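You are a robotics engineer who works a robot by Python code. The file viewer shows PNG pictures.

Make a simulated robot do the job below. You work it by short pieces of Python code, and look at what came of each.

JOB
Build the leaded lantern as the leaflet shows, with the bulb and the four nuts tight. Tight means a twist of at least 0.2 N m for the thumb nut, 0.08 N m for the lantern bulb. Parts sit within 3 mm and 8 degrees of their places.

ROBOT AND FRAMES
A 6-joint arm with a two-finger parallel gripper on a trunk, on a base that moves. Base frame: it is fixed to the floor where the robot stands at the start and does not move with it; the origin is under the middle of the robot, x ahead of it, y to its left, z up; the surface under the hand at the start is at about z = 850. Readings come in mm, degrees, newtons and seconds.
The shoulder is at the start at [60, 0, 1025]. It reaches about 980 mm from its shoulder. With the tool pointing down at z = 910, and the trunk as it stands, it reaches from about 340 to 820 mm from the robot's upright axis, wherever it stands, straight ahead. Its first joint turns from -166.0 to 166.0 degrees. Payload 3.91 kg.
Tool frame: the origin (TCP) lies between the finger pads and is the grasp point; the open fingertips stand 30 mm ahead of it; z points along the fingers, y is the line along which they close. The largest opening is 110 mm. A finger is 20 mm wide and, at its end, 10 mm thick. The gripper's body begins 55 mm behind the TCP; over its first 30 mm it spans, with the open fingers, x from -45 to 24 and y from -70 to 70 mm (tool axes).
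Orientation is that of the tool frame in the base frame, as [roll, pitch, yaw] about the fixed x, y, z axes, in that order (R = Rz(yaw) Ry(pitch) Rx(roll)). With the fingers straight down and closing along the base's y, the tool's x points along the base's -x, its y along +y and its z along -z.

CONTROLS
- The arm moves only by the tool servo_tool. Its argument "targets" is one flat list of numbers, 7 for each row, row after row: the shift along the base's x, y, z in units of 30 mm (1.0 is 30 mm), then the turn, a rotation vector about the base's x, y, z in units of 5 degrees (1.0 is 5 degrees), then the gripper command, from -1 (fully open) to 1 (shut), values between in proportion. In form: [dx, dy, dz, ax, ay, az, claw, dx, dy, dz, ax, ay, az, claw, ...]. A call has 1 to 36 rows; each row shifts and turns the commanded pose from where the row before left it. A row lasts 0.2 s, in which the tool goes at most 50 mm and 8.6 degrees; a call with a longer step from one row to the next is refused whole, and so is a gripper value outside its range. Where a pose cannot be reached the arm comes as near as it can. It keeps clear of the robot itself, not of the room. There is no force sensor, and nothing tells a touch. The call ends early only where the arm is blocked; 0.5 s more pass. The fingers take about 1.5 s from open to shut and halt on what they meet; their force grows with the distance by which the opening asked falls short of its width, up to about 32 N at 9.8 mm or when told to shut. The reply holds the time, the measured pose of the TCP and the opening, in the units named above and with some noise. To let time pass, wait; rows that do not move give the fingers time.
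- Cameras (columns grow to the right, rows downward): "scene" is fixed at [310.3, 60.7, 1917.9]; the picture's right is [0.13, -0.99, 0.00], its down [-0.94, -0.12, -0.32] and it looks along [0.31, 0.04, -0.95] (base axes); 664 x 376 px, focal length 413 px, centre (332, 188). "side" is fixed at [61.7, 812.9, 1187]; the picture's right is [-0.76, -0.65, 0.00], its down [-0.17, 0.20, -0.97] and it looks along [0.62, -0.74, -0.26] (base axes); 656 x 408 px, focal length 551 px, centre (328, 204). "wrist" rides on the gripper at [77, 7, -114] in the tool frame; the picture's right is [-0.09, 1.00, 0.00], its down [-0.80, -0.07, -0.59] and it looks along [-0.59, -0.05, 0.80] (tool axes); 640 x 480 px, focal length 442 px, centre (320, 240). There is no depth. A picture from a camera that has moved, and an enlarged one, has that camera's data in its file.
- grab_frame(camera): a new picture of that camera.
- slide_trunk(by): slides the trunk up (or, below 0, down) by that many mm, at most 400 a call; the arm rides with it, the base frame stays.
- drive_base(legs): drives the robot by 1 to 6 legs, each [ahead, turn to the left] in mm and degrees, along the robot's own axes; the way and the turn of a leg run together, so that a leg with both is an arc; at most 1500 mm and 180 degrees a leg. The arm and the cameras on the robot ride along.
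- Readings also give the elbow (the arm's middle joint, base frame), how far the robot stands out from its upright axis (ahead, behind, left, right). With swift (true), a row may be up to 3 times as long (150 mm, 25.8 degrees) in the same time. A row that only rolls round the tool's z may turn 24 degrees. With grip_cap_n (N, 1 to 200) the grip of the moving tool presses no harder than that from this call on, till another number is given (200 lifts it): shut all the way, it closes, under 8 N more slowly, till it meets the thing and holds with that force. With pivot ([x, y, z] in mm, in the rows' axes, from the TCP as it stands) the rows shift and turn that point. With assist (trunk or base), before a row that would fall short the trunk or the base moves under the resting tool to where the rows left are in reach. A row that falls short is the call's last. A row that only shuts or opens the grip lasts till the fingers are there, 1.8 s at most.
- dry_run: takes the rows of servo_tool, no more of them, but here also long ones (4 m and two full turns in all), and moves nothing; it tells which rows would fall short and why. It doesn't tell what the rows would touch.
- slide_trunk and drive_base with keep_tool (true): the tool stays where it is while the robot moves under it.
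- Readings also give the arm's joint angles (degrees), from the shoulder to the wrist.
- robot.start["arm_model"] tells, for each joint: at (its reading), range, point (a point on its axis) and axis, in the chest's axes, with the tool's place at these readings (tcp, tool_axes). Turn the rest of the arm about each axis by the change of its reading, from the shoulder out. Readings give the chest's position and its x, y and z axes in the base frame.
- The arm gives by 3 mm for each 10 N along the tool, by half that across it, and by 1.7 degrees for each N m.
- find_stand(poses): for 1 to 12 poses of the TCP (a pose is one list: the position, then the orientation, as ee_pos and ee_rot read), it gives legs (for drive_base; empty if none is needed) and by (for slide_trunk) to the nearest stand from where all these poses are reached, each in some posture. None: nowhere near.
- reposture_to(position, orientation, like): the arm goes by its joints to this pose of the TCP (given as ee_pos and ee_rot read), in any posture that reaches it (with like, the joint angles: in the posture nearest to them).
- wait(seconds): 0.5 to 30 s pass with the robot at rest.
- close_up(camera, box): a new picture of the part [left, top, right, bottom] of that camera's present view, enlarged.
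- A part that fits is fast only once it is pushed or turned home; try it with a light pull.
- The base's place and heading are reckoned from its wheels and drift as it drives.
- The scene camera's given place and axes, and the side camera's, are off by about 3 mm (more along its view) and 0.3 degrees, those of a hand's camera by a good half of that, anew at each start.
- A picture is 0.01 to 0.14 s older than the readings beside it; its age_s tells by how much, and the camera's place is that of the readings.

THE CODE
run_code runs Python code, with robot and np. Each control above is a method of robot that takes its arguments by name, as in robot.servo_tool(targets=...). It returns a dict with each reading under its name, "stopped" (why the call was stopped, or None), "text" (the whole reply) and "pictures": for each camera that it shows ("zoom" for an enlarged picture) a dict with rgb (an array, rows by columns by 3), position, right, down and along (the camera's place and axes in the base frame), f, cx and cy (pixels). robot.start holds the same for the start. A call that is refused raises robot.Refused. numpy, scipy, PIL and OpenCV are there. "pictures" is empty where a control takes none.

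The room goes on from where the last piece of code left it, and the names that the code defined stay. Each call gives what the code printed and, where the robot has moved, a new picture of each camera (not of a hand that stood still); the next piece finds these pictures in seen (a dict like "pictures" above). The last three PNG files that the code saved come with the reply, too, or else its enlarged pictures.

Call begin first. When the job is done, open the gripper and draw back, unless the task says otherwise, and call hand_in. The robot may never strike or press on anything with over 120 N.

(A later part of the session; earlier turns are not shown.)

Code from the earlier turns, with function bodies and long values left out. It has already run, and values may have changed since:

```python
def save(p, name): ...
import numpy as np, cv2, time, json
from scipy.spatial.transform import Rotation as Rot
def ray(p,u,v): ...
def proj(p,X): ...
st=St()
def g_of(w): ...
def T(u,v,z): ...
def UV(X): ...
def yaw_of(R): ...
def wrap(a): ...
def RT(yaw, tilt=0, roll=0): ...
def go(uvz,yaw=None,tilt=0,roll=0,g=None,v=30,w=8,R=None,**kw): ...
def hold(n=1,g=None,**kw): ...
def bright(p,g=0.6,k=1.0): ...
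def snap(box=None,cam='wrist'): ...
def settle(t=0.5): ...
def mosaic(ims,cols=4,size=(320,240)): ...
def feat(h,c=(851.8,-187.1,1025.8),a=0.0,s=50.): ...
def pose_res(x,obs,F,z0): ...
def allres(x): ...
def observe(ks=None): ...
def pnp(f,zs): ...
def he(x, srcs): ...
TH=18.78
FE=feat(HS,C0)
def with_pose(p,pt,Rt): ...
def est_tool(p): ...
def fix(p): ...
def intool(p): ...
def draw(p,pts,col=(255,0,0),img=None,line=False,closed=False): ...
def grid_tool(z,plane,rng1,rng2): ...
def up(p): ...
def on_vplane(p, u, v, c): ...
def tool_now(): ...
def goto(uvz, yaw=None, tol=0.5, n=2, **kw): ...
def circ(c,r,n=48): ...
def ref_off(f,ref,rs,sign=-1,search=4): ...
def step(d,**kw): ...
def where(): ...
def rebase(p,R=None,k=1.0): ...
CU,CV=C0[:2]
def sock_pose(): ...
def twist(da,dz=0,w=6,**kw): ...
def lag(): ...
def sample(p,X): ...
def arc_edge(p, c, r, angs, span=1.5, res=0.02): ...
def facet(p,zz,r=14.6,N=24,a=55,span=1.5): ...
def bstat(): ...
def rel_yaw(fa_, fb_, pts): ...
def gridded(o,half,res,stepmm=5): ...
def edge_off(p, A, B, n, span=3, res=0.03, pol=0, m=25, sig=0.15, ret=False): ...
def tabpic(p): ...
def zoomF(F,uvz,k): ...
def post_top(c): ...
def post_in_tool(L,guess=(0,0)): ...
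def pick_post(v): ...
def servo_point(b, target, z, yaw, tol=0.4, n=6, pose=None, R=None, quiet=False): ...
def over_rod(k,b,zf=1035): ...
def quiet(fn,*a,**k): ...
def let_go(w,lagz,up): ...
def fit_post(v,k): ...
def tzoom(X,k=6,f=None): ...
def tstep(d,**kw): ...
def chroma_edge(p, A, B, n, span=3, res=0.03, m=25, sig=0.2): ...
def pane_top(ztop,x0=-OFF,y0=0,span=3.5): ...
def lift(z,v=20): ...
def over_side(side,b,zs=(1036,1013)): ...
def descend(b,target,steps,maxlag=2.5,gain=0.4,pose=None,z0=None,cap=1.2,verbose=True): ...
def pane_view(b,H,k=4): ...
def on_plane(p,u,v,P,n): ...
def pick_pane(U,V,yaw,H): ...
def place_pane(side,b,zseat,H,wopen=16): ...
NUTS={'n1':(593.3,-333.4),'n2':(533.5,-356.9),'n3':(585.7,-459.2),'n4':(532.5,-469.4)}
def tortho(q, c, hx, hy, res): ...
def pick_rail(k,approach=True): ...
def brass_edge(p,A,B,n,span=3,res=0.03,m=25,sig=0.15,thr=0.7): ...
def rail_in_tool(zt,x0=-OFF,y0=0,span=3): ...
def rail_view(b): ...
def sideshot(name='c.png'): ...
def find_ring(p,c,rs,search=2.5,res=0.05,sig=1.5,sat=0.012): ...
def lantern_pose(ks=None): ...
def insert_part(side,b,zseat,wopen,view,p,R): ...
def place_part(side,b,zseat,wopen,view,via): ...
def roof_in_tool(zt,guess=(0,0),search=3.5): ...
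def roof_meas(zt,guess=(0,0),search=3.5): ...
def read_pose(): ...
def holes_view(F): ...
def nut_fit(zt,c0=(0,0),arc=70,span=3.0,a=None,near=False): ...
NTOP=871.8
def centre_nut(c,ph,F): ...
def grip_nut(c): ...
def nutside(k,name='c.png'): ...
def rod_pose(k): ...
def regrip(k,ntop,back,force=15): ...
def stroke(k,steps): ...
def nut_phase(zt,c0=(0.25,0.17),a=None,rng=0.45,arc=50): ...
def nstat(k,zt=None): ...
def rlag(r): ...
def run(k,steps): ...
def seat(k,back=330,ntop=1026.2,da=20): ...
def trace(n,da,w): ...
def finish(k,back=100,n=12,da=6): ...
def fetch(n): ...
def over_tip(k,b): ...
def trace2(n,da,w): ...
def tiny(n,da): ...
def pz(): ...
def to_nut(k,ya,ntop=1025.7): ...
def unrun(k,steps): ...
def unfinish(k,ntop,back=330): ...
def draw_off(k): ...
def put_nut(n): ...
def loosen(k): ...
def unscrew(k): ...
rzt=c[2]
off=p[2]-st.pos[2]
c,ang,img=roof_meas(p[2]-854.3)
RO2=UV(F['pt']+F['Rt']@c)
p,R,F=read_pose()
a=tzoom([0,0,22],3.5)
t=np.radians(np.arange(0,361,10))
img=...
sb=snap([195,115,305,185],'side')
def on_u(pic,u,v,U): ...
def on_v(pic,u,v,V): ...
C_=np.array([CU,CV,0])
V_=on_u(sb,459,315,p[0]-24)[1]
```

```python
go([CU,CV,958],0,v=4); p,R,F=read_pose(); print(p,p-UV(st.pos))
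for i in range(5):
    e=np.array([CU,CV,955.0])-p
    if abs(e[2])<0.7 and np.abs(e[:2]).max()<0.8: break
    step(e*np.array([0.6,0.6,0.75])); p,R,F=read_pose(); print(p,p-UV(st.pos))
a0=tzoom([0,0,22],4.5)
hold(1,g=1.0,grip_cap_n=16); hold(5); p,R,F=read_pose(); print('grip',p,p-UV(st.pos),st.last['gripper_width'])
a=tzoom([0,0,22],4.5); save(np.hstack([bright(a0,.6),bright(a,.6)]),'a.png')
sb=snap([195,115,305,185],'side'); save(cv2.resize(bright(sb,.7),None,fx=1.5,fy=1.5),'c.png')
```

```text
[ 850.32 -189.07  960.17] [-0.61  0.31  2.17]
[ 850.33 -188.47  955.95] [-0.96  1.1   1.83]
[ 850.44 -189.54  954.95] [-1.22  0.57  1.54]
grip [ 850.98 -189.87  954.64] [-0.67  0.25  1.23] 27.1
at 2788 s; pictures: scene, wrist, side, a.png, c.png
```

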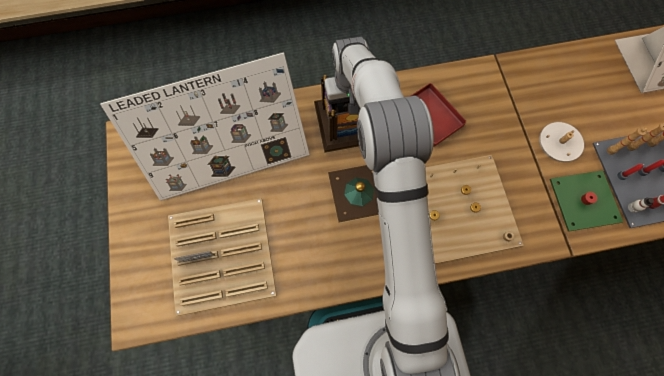

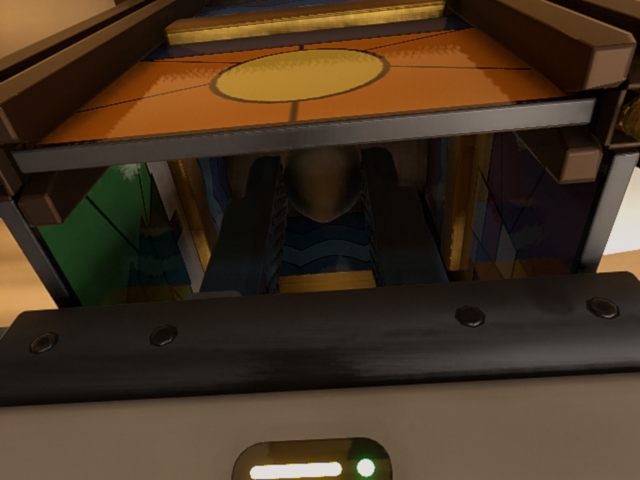

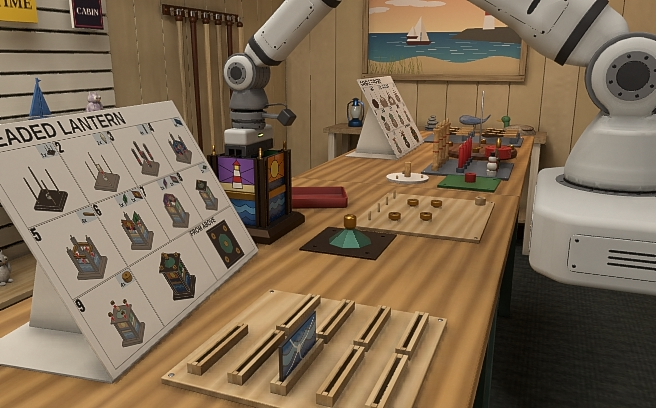

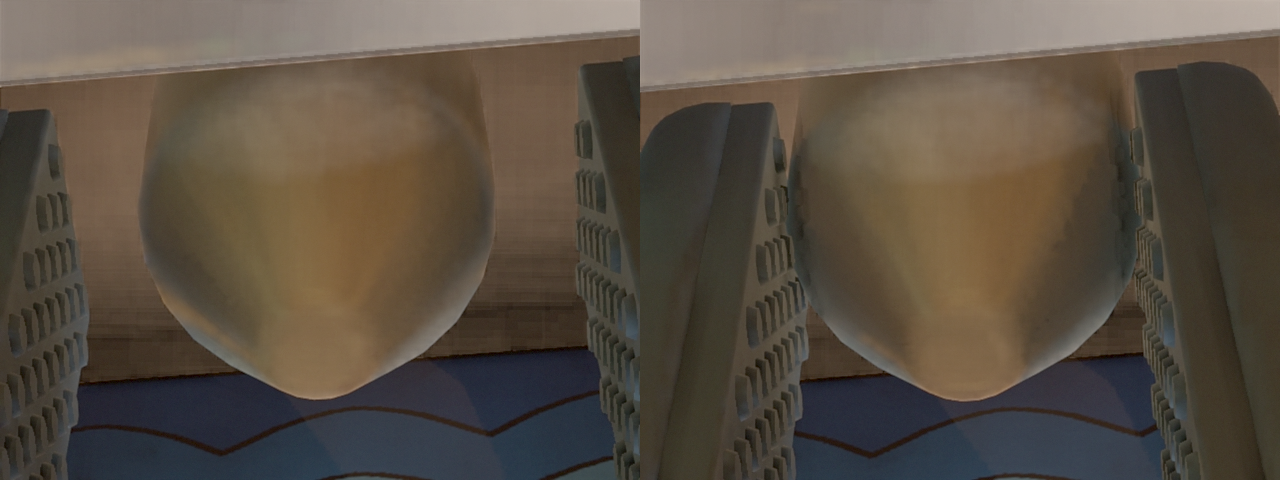

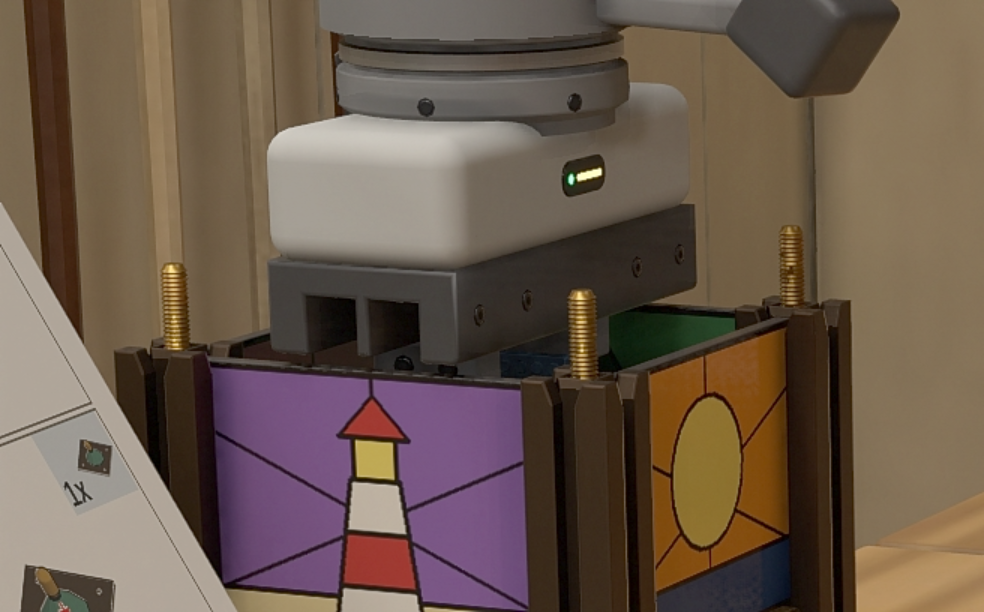

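```python
def btrace(n,da,w=2.5,pics=None):
    out=[]
    for i in range(n):
        r=twist(-da,0,w=w); l0=rlag(r); p,R,F=read_pose(); l2=UV(Rot.from_matrix(R@st.R.T).as_rotvec(degrees=True))
        out.append((st.yaw,l0,l2[2],st.last['gripper_width'],*(p-[CU,CV,955])))
        if pics is not None: pics.append(tzoom([0,0,22],4.5))
        if p[2]<953.2: step([0,0,1.0])
    return np.array(out)
BP=[a]; B16=btrace(10,5,pics=BP); print(B16)
save(mosaic([bright(x,.6) for x in BP[:8]]),'a.png')
```

```text
[[ -5.     0.72   0.15  27.1    0.01  -0.53  -0.53]
 [-10.     0.62   0.44  26.9   -0.8   -0.28  -0.62]
 [-15.     0.42   0.26  26.9    0.14  -1.23  -0.34]
 [-20.     0.52   0.38  27.     0.07  -0.97  -1.08]
 [-25.     0.42   0.41  27.    -0.14  -0.59  -0.71]
 [-30.     0.62   0.64  27.     0.4   -0.33  -1.11]
 [-35.     0.12   0.05  26.9    0.59  -0.29  -0.46]
 [-40.     0.22   0.22  26.9    0.83  -0.84  -0.64]
 [-45.     0.32   0.3   26.9    0.51  -0.22  -0.87]
 [-50.     0.52   0.38  26.9    1.08  -0.86  -0.53]]
at 2800 s; pictures: scene, wrist, side, a.png
```

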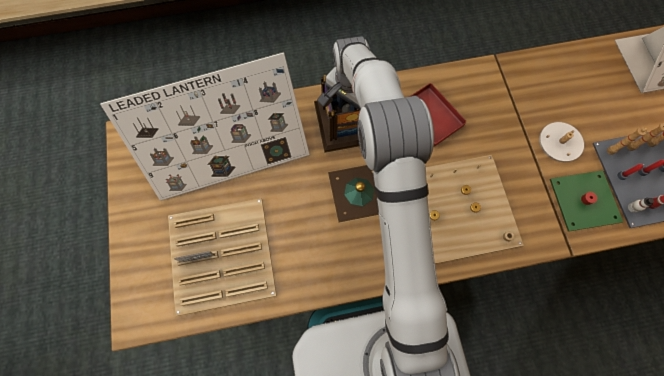

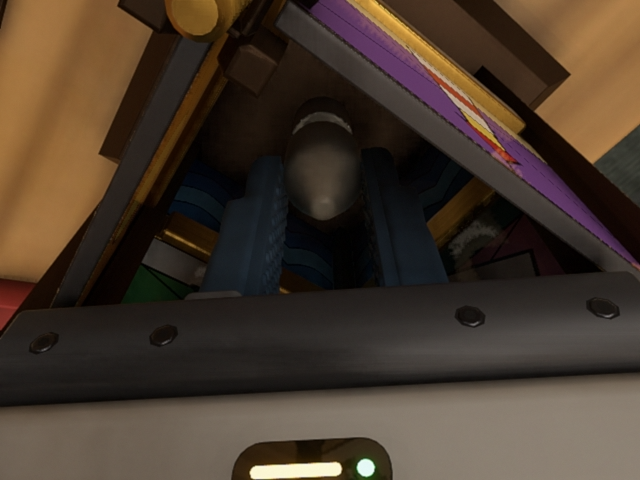

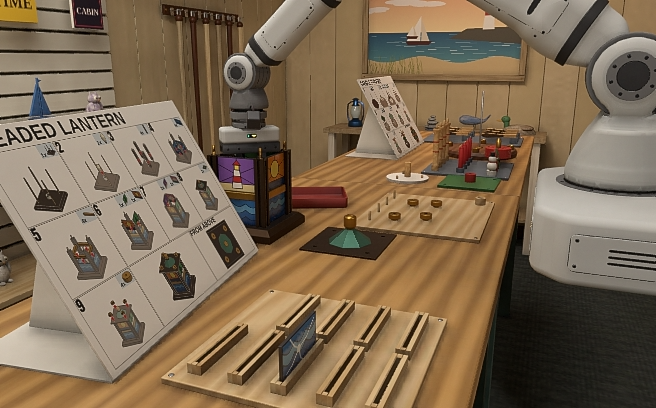

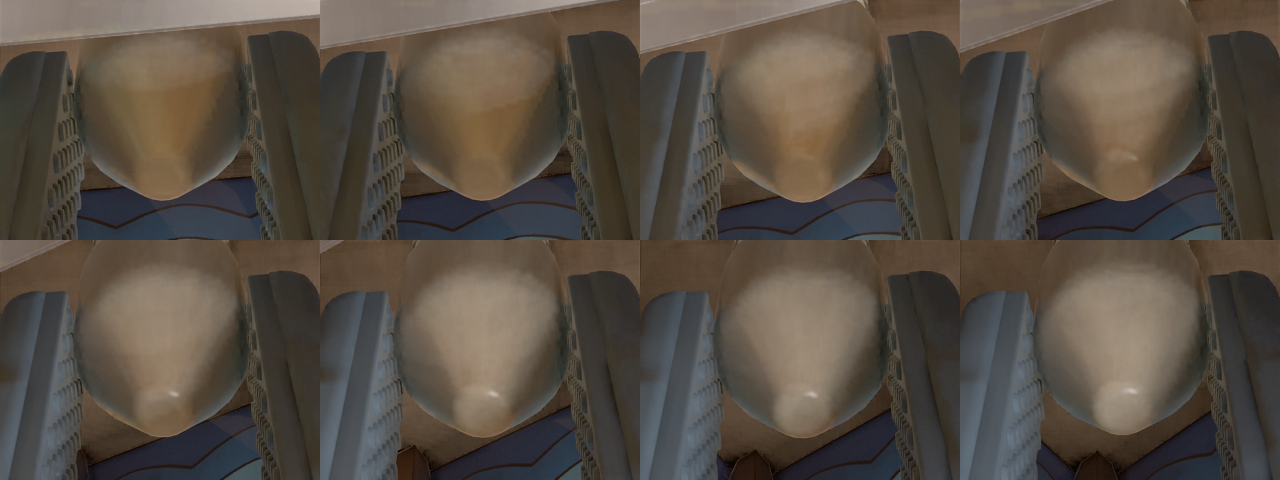

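```python
def bfac():
    p,R,F=read_pose(); z=snap([280,88,364,151]); zz=p[2]-911.3
    fc=facet(z,zz,a=36,span=1.3); l2=UV(Rot.from_matrix(R@st.R.T).as_rotvec(degrees=True))[2]
    print('yaw %.1f'%st.yaw,'lag %.2f'%l2,'w',st.last['gripper_width'],'pos',p-[CU,CV,955],'facet',[float(x) for x in fc]); return z
zs=[bfac()]
for i in range(3):
    twist(-4,0,w=2); zs.append(bfac())
save(mosaic([bright(x,.55) for x in zs],2,(640,480)),'a.png')
```

```text
yaw -50.0 lag 0.38 w 26.9 pos [ 1.07 -0.86 -0.53] facet [-4.03, 0.021, 15.58]
yaw -54.0 lag 0.17 w 26.9 pos [ 0.94 -2.08 -1.18] facet [2.85, 0.218, 14.64]
yaw -58.0 lag 0.24 w 26.9 pos [ 1.05 -1.83 -0.09] facet [3.08, 0.04, 15.55]
yaw -62.0 lag 0.35 w 26.8 pos [ 0.71 -2.18 -0.92] facet [0.26, 0.067, 15.71]
at 2804 s; pictures: scene, wrist, side, a.png
```

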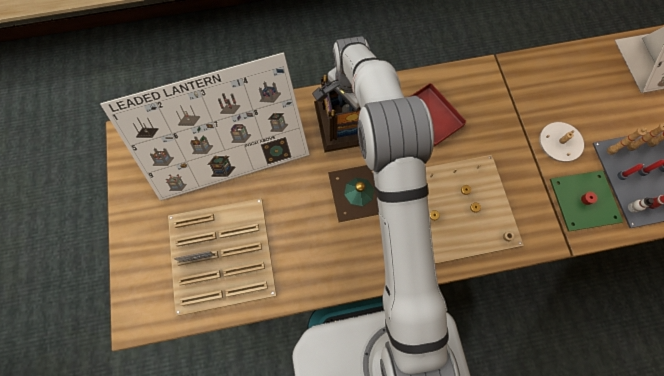

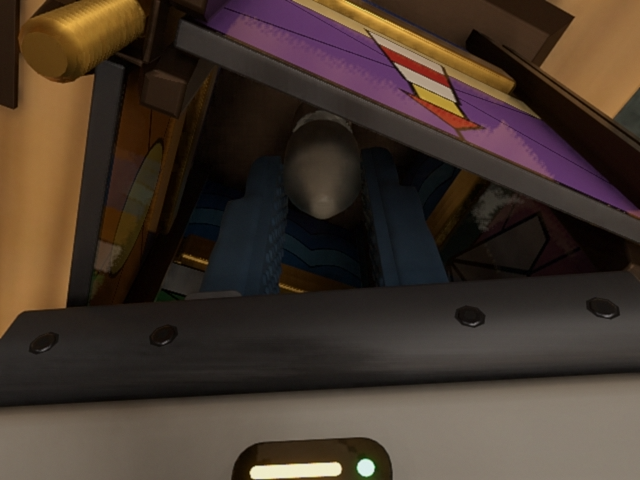

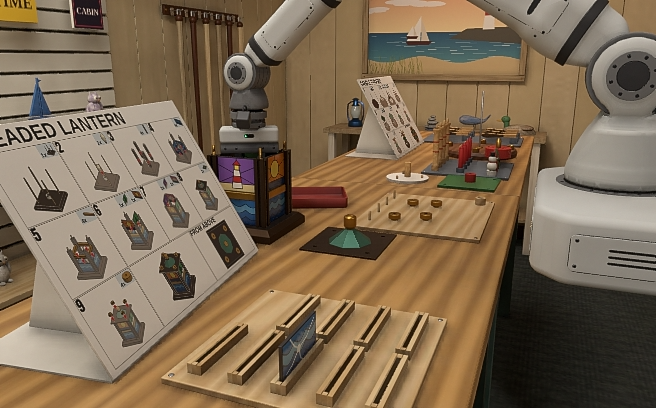

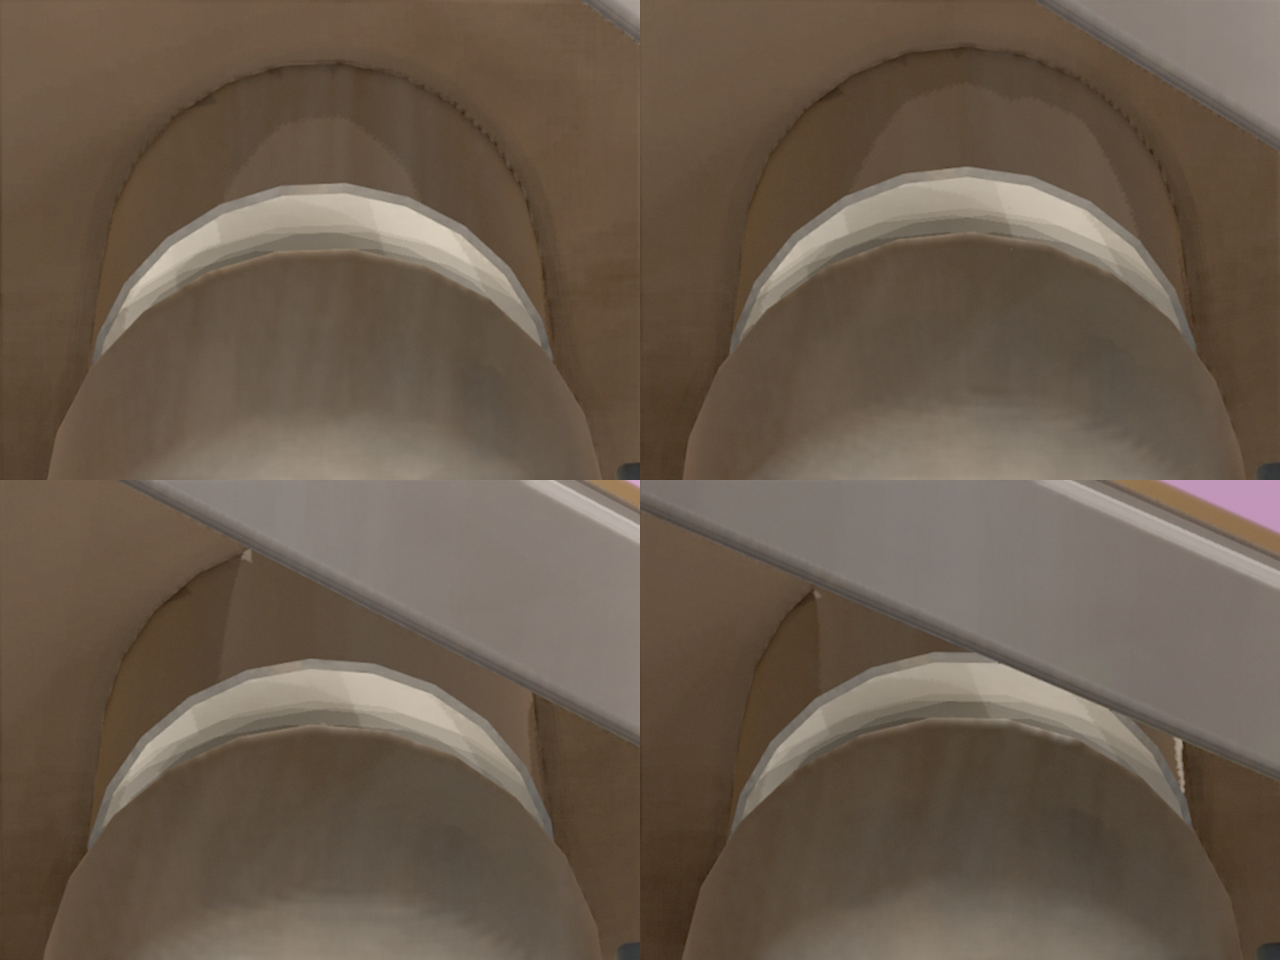

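```python
hold(1,g=g_of(37)); hold(2); twist(67,0,w=8); twist(-5,0,w=2.5); p,R,F=read_pose(); print(p,UV(Rot.from_matrix(R@st.R.T).as_rotvec(degrees=True)))
B0=btrace(10,5); print(B0); d=B16[:,1:3].mean(0)-B0[:,1:3].mean(0); print('lag over free',d,'N m',d/1.7)
z0_=bfac(); save(bright(z0_,.55),'a.png')
```

```text
[ 851.97 -190.24  954.64] [-0.04  0.12  0.13]
[[ -5.     0.02  -0.01  36.8    0.01  -0.03  -1.42]
 [-10.    -0.08  -0.04  36.8    0.42  -0.45  -1.51]
 [-15.     0.02   0.09  36.8   -0.15  -0.51  -0.88]
 [-20.    -0.08   0.01  36.8    1.25  -1.86  -0.42]
 [-25.    -0.08  -0.08  36.8    0.52  -0.49  -0.59]
 [-30.     0.02   0.02  36.8    0.65  -1.67  -1.04]
 [-35.    -0.08   0.06  36.8    1.31  -0.73  -0.22]
 [-40.    -0.08  -0.04  36.8    0.32  -1.33  -1.39]
 [-45.     0.02   0.03  36.8    0.19  -1.23  -1.  ]
 [-50.    -0.08   0.05  36.8    0.04  -1.06  -0.35]]
lag over free [0.49 0.31] N m [0.29 0.19]
yaw -50.0 lag 0.05 w 36.8 pos [-0.01 -1.05 -0.3 ] facet [-2.77, 0.026, 15.58]
at 2822 s; pictures: scene, wrist, side, a.png
```

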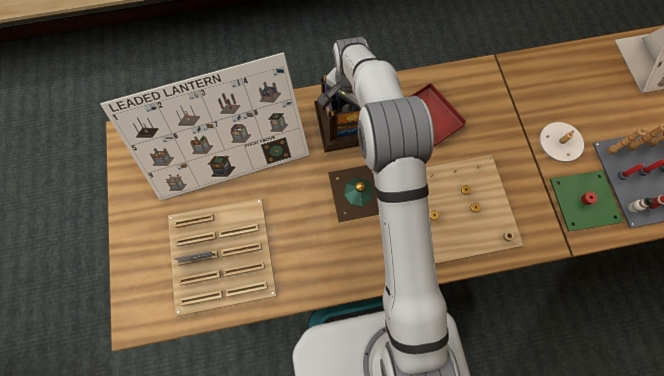

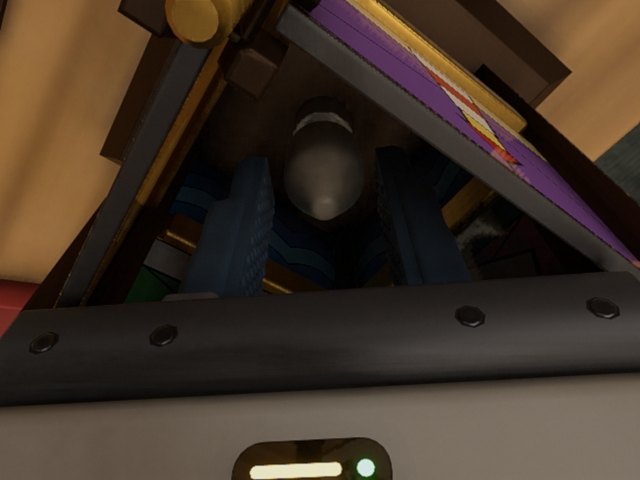

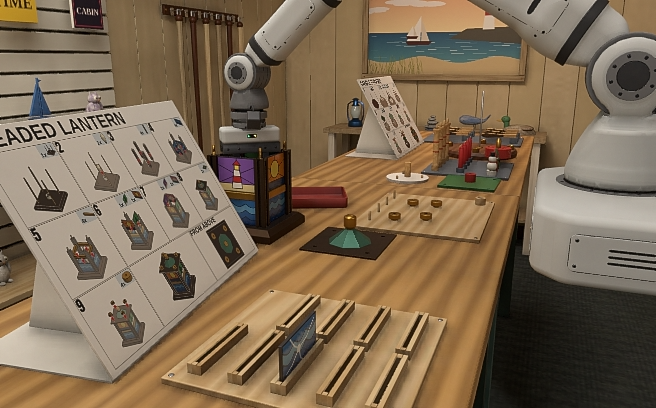

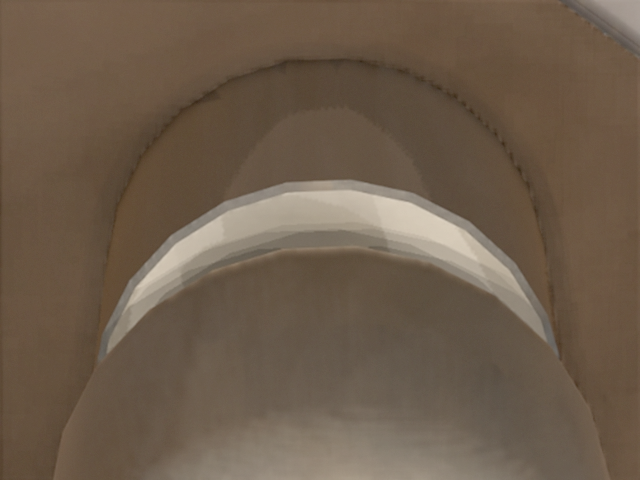

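```python
step([0,0,5]); go([CU,CV,985],-50,v=6); go([CU,CV,1060],-50,v=12); go([CU,CV,1125],-50,v=20); go([CU-25,CV,1110],0); p,R,F=lantern_pose(); rebase(p,R,0.7)
save(cv2.resize(bright(zoomF(F,[CU,CV,990],1.6),.7),None,fx=1.5,fy=1.5),'a.png')
sb=snap([185,125,325,250],'side'); save(cv2.resize(bright(sb,.7),None,fx=1.5,fy=1.5),'c.png')
sl=snap([95,45,320,205],'scene'); save(cv2.resize(bright(sl,.9),None,fx=2,fy=2),'b.png')
```

```text
pnp [('NL', 0.99), ('NR', 0.98)] res 0.01 true [ 825.98 -188.98 1110.7 ] read [ 826.18 -189.22 1110.13] true-cmd [0.05 0.4  0.7 ] [-0.36  0.07 -0.14]
at 2829 s; pictures: scene, wrist, side, a.png, c.png, b.png
```

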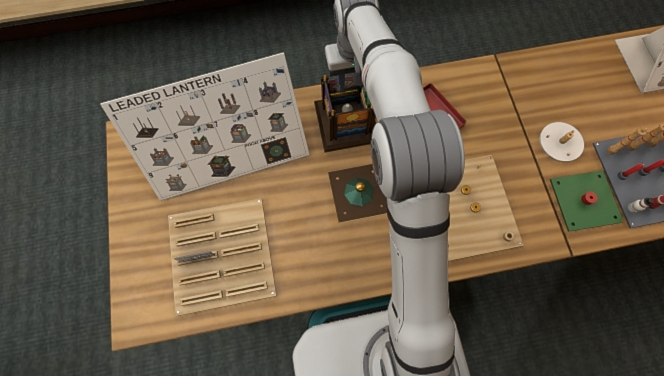

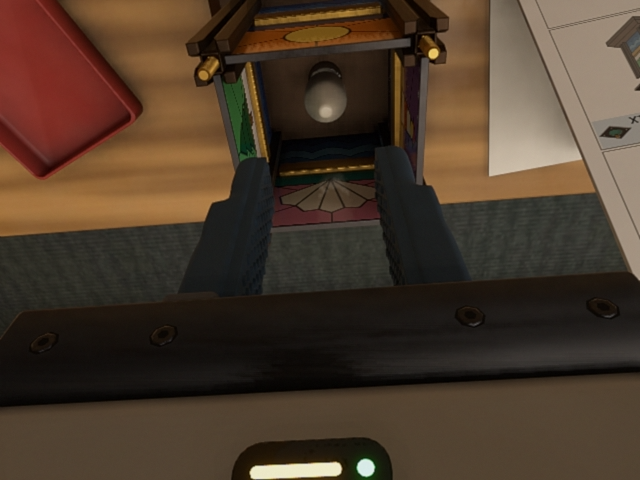

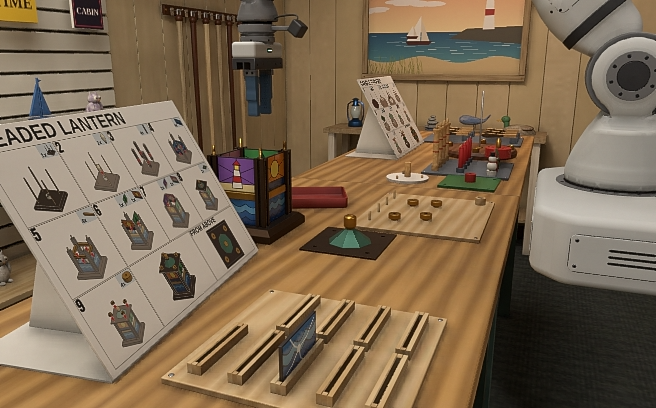

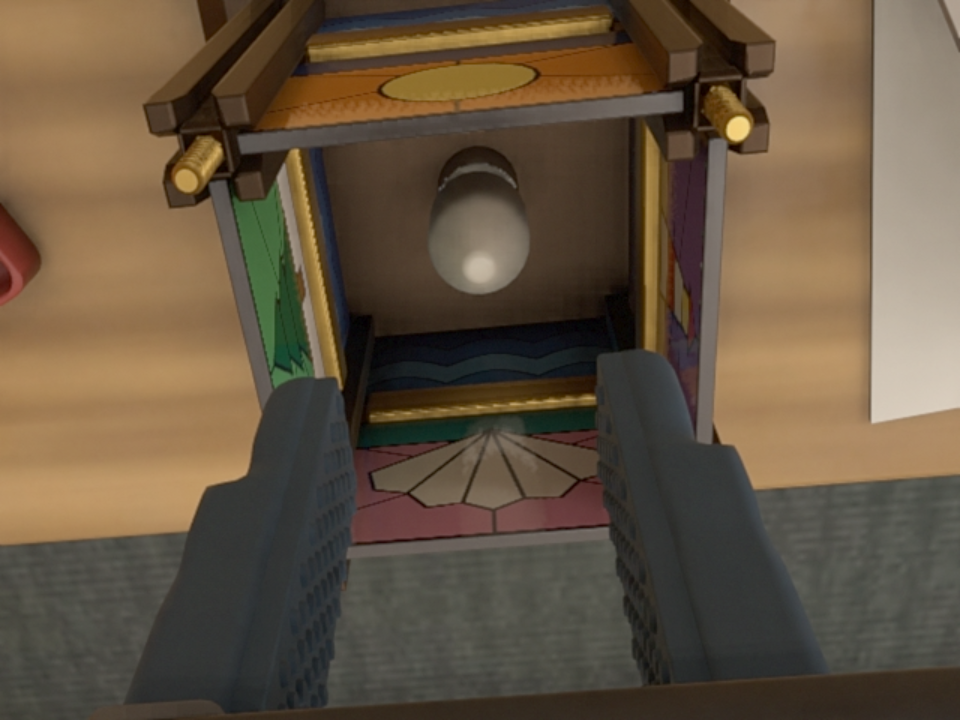

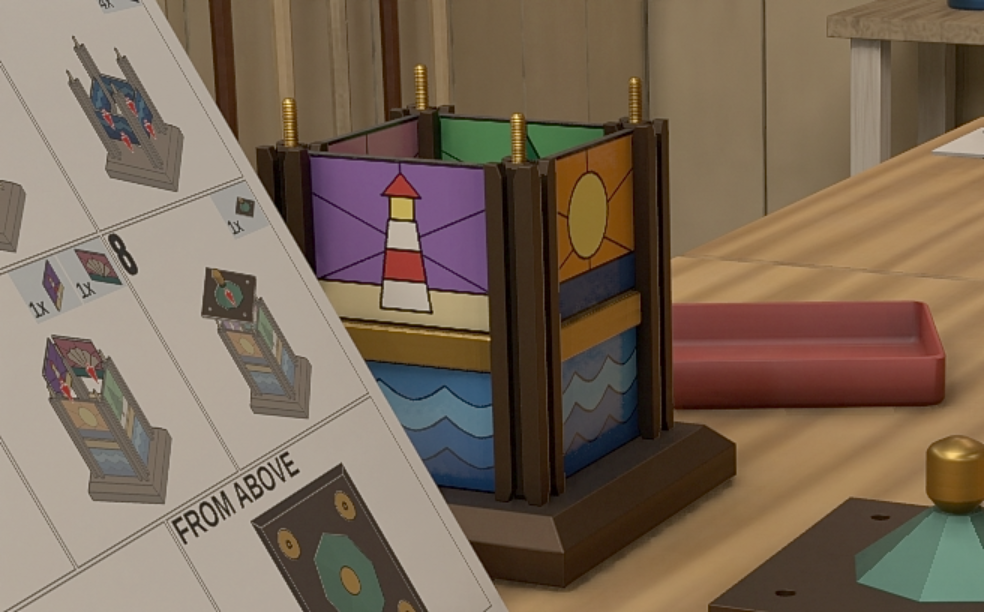

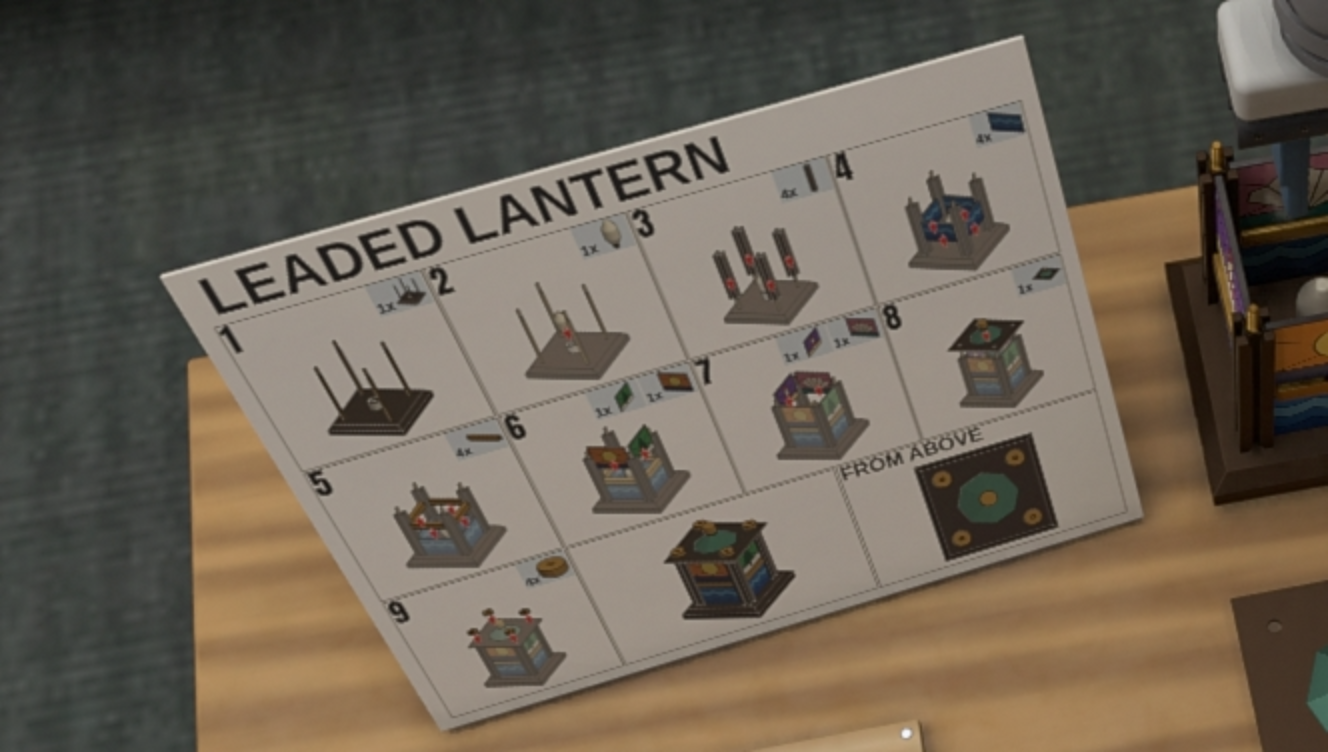

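```python
go([760,-189,1120],30); go([RO2[0],RO2[1],1120],45,g=g_of(42)); go([RO2[0],RO2[1],950],45,v=20); p,R,F=read_pose(); rebase(p,R,0.7)
go([RO2[0],RO2[1],914],45,v=8)
for i in range(5):
    settle(); F=fix(snap()); c,ang,img=roof_meas(UV(F['pt'])[2]-854.3); print(UV(F['pt']))
    if (abs(c[0])<0.6 and abs(c[1])<0.6) or i==4: break
    tstep([c[0]*.8,c[1]*.8,0])
hold(1,g=1.0,grip_cap_n=28); hold(4); settle(); print(st.last['gripper_width']); c,ang,img=roof_meas(c[2],c[:2])
lift(990,v=15); go([640,-185,1125],45,v=20); go([740,-189,1125],45,v=20); p,R,F=read_pose(); rebase(p,R,0.8); c,ang,img=roof_meas(c[2],c[:2]); save(img,'a.png')
rb=np.array([c[0],c[1],c[2]+4]); ry=45+ang; print(rb,ry)
```

```text
hole [ 1.03 70.03 58.63] 4.2 0.98
   hole [  0.88 -71.18  58.63] 4.08 0.95
  roof in tool [ 0.95 -0.57 58.63] span 141.22 turn about tool z -0.06
  scaled [ 0.73 -0.59 59.12]
[ 640.53 -179.7   912.93]
   hole [ 0.08 71.08 58.75] 4.26 0.97
   hole [ -0.08 -70.23  58.75] 4.08 0.95
  roof in tool [ 0.    0.42 58.75] span 141.32 turn about tool z -0.06
  scaled [-0.16  0.41 59.12]
[ 640.18 -180.66  913.05]
23.0
   hole [ 0.31 70.35 59.12] 4.2 0.97
   hole [  0.16 -70.72  59.12] 4.08 0.95
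  roof in tool [ 0.24 -0.19 59.12] span 141.07 turn about tool z -0.06
  scaled [-0.07 -0.21 59.8 ]
   hole [-0.04 70.67 59.8 ] 4.26 0.97
   hole [ -0.04 -70.95  59.8 ] 4.14 0.92
  roof in tool [-0.04 -0.14 59.8 ] span 141.62 turn about tool z -0.00
  scaled [-0.04 -0.14 59.8 ]
[-0.04 -0.14 63.8 ] 45.0
at 2847 s; pictures: scene, wrist, side, a.png
```

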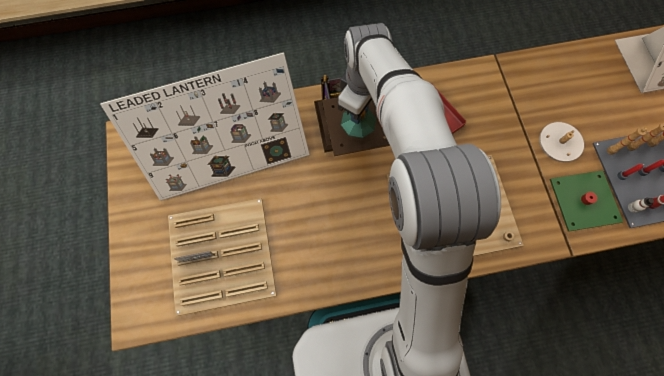

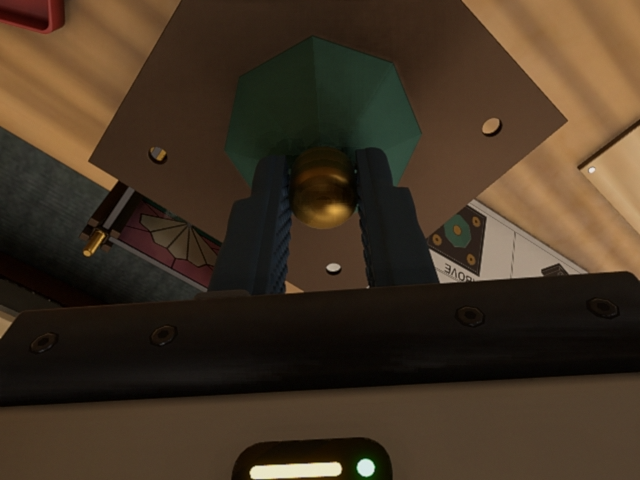

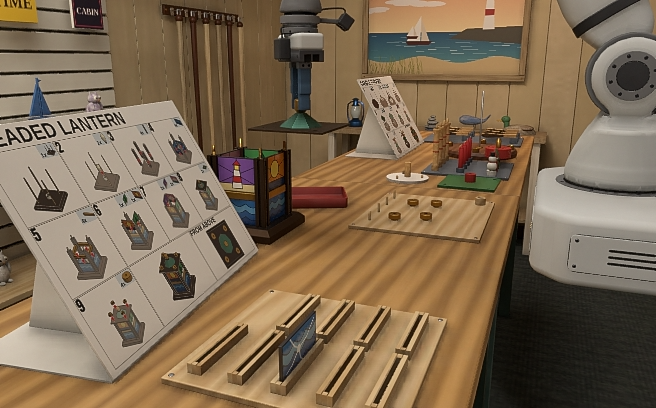

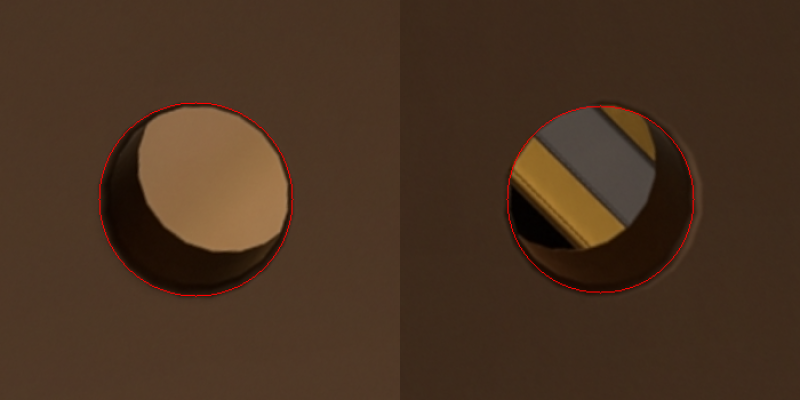

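```python
rb=np.array([0.2,-0.14,63.3])
tp=np.array([CU,CV,1045])-UV(RT(ry)@rb); go([tp[0],tp[1],1125],ry,v=20); go(tp,ry,v=10)
p,R,F=read_pose(); rebase(p,R,0.7); tp[2]-=15; go(tp,ry,v=6)
p,R,F=servo_point(rb,(CU,CV),1029,ry,tol=0.55,pose=read_pose); print('yaw',wrap(yaw_of(R)-TH)-ang, UV(Rot.from_matrix(R@RT(ry).T).as_rotvec(degrees=True)))
save(holes_view(F),'a.png'); sb=snap([195,115,305,185],'side'); save(cv2.resize(bright(sb,.7),None,fx=1.5,fy=1.5),'c.png')
```

```text
point [ 851.12 -188.65 1030.57] err [0.19 0.74 1.57]
   point [ 850.67 -189.7  1030.5 ] err [-0.26 -0.31  1.5 ]
   point [ 850.04 -189.94 1029.36] err [-0.89 -0.55  0.36]
   point [ 852.58 -189.31 1027.44] err [ 1.65  0.07 -1.56]
   point [ 851.18 -189.35 1029.14] err [0.25 0.03 0.14]
yaw 44.680034147770385 [-0.4   0.08 -0.32]
at 2856 s; pictures: scene, wrist, side, a.png, c.png
```

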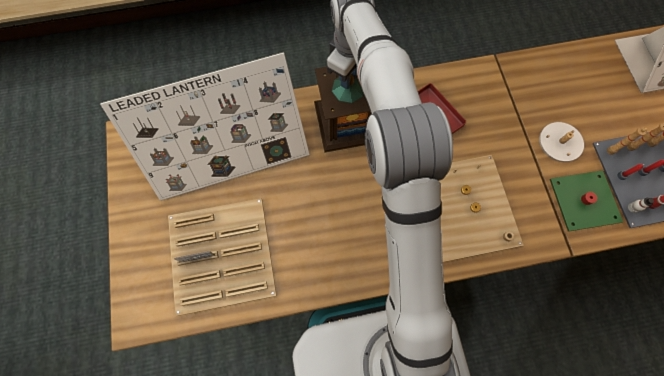

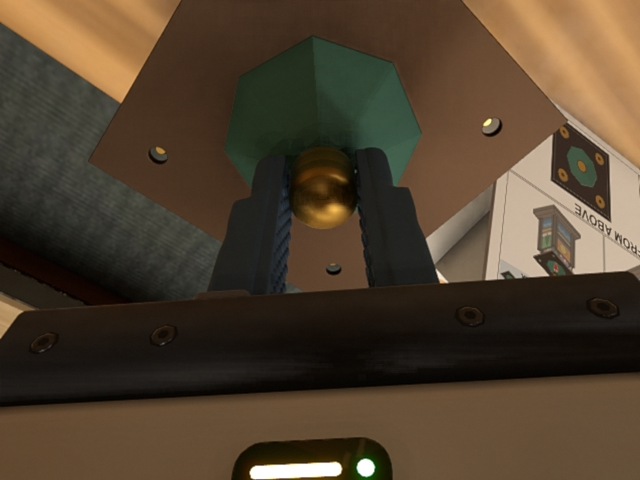

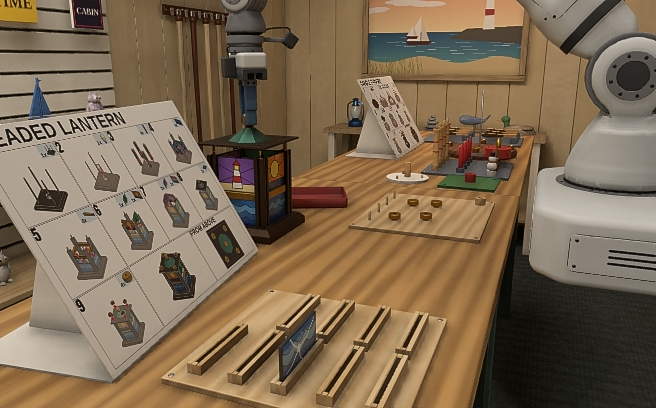

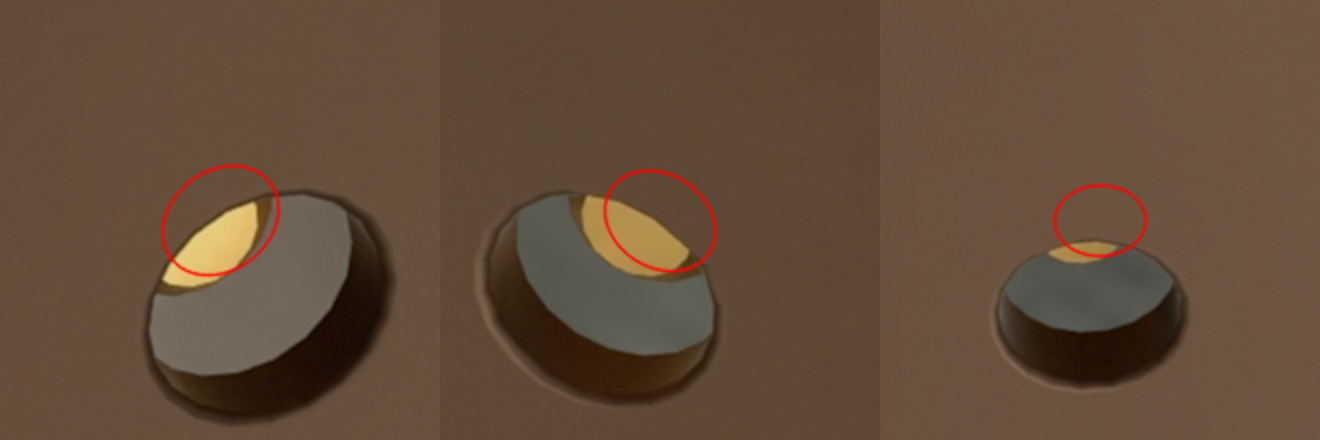

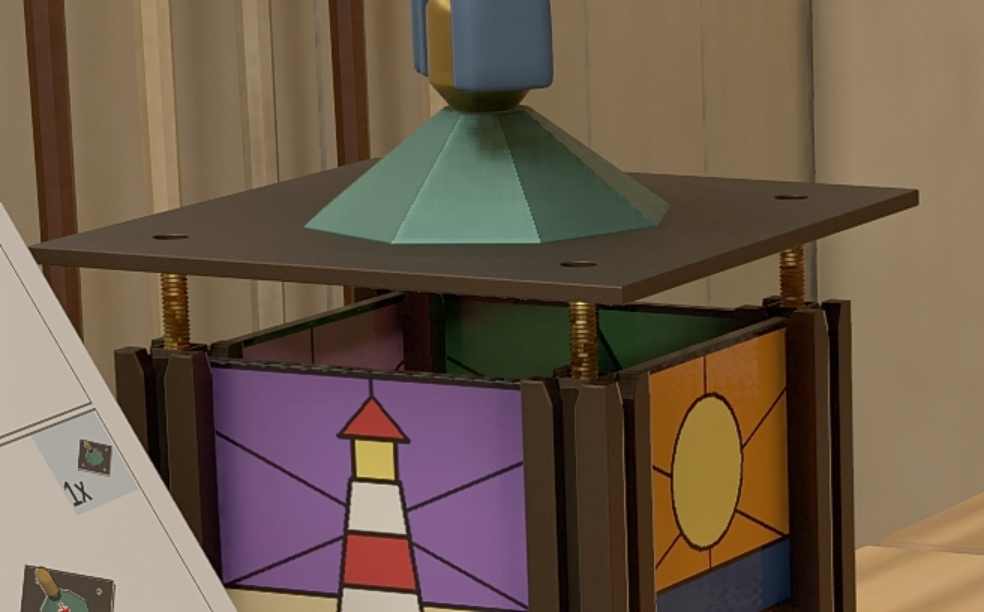

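```python
z0=np.clip(p[2]-st.pos[2],-1.5,1.5)*0.6
ok,p,R,F=descend(rb,(CU,CV),[3,3,3],z0=z0,maxlag=2.4,gain=0,pose=read_pose); assert ok
ok,p,R,F=descend(rb,(CU,CV),[4,4,2,1.5,1.5,1.5,1.5,1.5],z0=z0,maxlag=2.8,gain=0.3,cap=0.7)
save(holes_view(F),'a.png'); sb=snap([195,115,305,185],'side'); save(cv2.resize(bright(sb,.7),None,fx=1.5,fy=1.5),'c.png')
```

```text
z 1026.1 err [-0.69  1.26] lag 0.2 true-cmd [-0.   1.6] rot [-0.36  0.09 -0.26] 0
   z 1023.4 err [-1.27 -0.67] lag 0.5 true-cmd [-0.6  -0.33] rot [-0.35  0.07 -0.18] 0
   z 1019.6 err [-1.5  -0.88] lag -0.3 true-cmd [-0.63 -0.48] rot [-0.41  0.26  0.04] 0
   z 1016.3 err [-0.69  0.02] lag 0.4 true-cmd [0.05 0.29] rot [-0.29  0.41 -0.13] 2
   z 1012.9 err [-0.19  0.02] lag 1.0 true-cmd [0.37 0.22] rot [-0.23  0.43 -0.1 ] 2
   z 1010.7 err [-0.17  0.14] lag 0.8 true-cmd [0.37 0.43] rot [-0.3   0.41 -0.12] 2
   z 1009.2 err [-0.7   0.39] lag 0.8 true-cmd [-0.17  0.67] rot [-0.31  0.41 -0.13] 2
   z 1008.5 err [-0.46  0.37] lag 1.6 true-cmd [0.03 0.56] rot [-0.22  0.55 -0.09] 2
   z 1008.5 err [-0.48  0.36] lag 3.2 true-cmd [-0.    0.56] rot [-0.23  0.54 -0.08] 2
   resistance
at 2866 s; pictures: scene, wrist, side, a.png, c.png
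```

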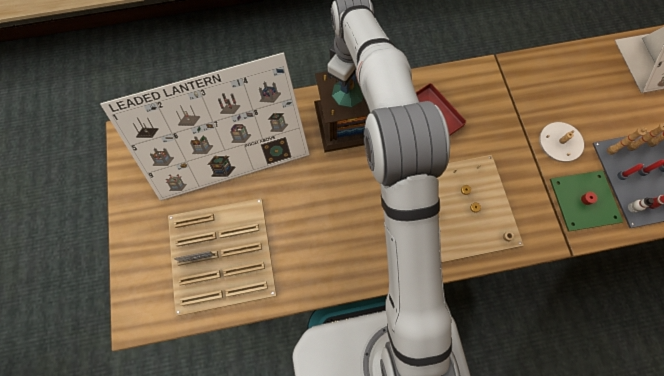

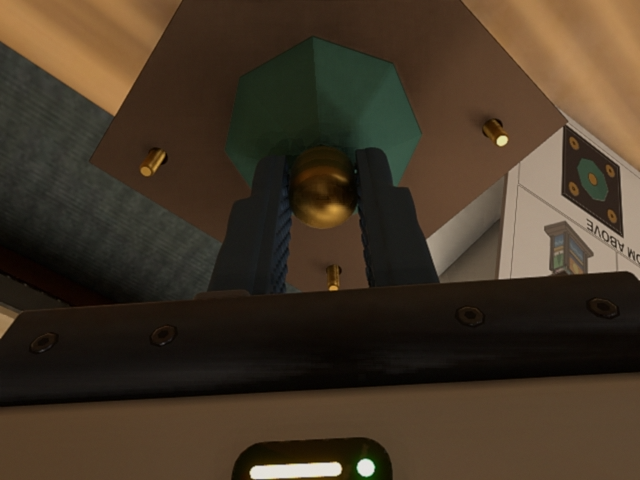

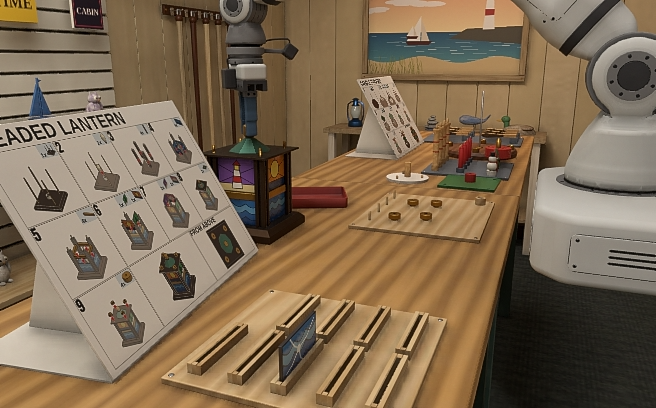

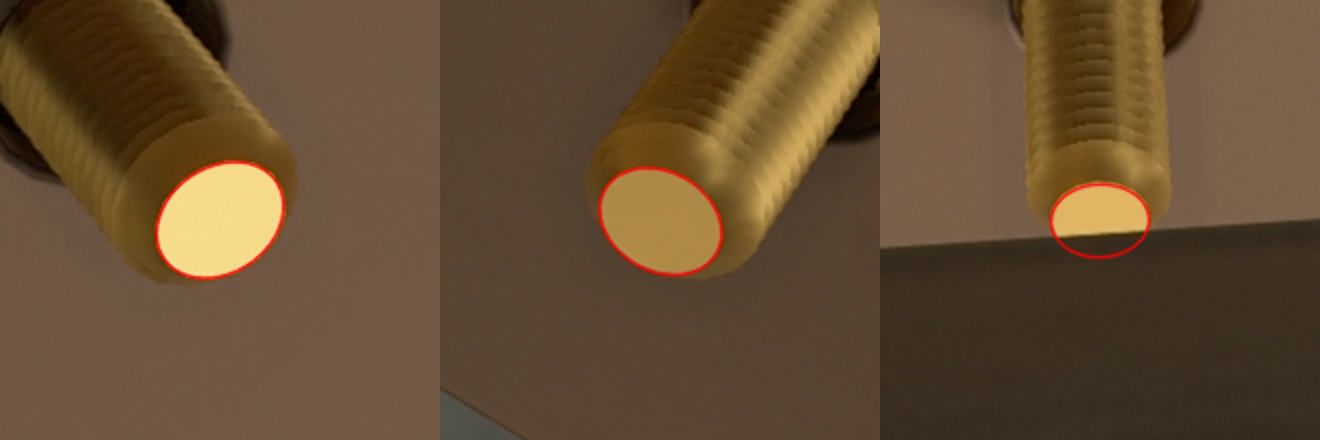

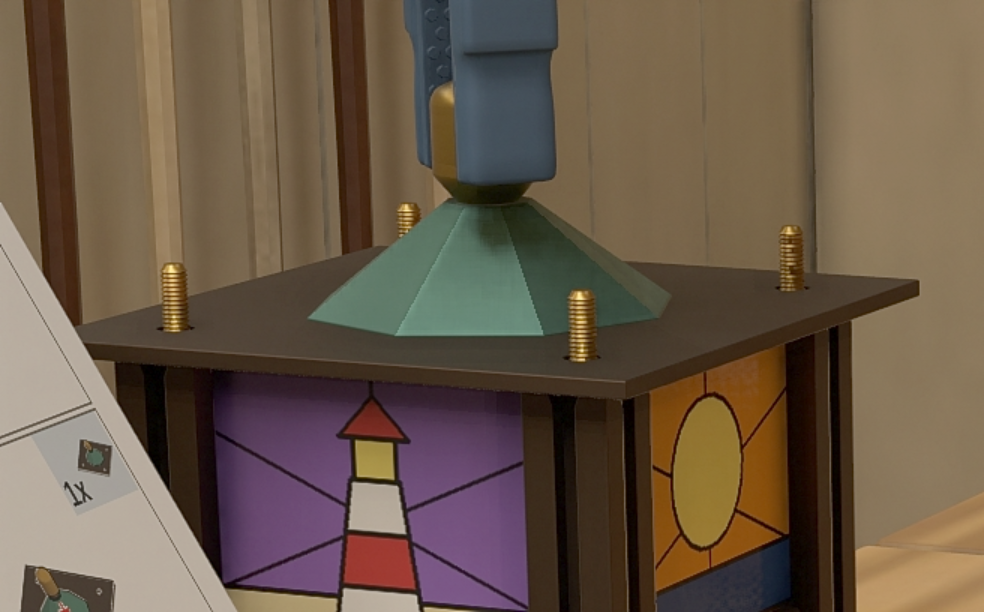

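```python
let_go(40,3.2,1140)
def fetch(n):
    u=UV(st.pos)
    if u[2]<1100: go([u[0],u[1],u[2]+22],v=8); go([u[0],u[1],1140],v=20)
    go([780,-220,1140],0); go([700,-280,1140],20)
    u,v=NUTS[n]; go([u,v,1000],0,g=g_of(38)); go([u,v,925],0,v=15); settle(); F=fix(snap()); rebase(UV(F['pt']),F['Rt'],0.7)
    c,ph,q,img=nut_fit(UV(F['pt'])[2]-NTOP); print(c,ph,q); assert q<0.05 and np.abs(c[:2]).max()<3.5
    c,img=centre_nut(c,ph,F); b,img=grip_nut(c); assert abs(b[0])<1.6
    return b+np.array([0.33,0,-0.6]),img
k='FL'; b,img=fetch('n1'); save(img,'b.png'); print(b)
p,R,F=over_tip(k,b); nutside(k,'c.png'); c,ph,q,img=nut_fit(b[2]-14,arc=55,span=2); print(c,ph,q); save(img,'a.png')
```

```text
[ 0.45 -0.66 54.34] -10.150852000943516 0.017365680516816973
  nut [ 0.36  0.85 19.01] ph -0.1 q 0.015
  nut [ 0.35  0.86 19.12] ph 0.0 q 0.014
  nut [ 0.2  -0.39 19.42] ph 0.0 q 0.017
  held nut [ 0.34  0.17 19.46] ph 0.4 q 0.016 w 25.2
[ 0.67  0.17 32.86]
  pnp [('NR', 0.73), ('FL', 0.81), ('FR', 0.98)] res 0.02 true [ 899.6  -138.57 1087.06] read [ 899.53 -139.25 1087.32] true-cmd [-0.72  0.49 -1.79] [ 0.2  -0.31 -0.16]
  pnp [('FR', 0.96)] res 0.00 true [ 901.57 -139.24 1063.61] read [ 901.83 -139.26 1063.48] true-cmd [ 1.25 -0.18  0.75] [-0.06 -0.18  0.05]
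   point [ 902.29 -139.59 1030.75] err [ 1.36 -0.21  1.25]
  pnp [('FR', 0.96)] res 0.00 true [ 900.33 -138.41 1063.  ] read [ 900.41 -138.47 1062.98] true-cmd [1.18 0.47 1.2 ] [-0.04 -0.21  0.08]
   point [ 901.07 -138.75 1030.14] err [0.14 0.63 0.64]
  pnp [('FR', 0.96)] res 0.00 true [ 900.5  -139.32 1062.73] read [ 900.09 -139.77 1063.1 ] true-cmd [1.46 0.11 1.48] [ 0.02 -0.23  0.06]
   point [ 901.25 -139.62 1029.87] err [ 0.32 -0.24  0.37]
[ 0.8   0.13 18.86] -2.5417770103440915 0.12555059427700588
at 2902 s; pictures: scene, wrist, side, b.png, c.png, a.png
```

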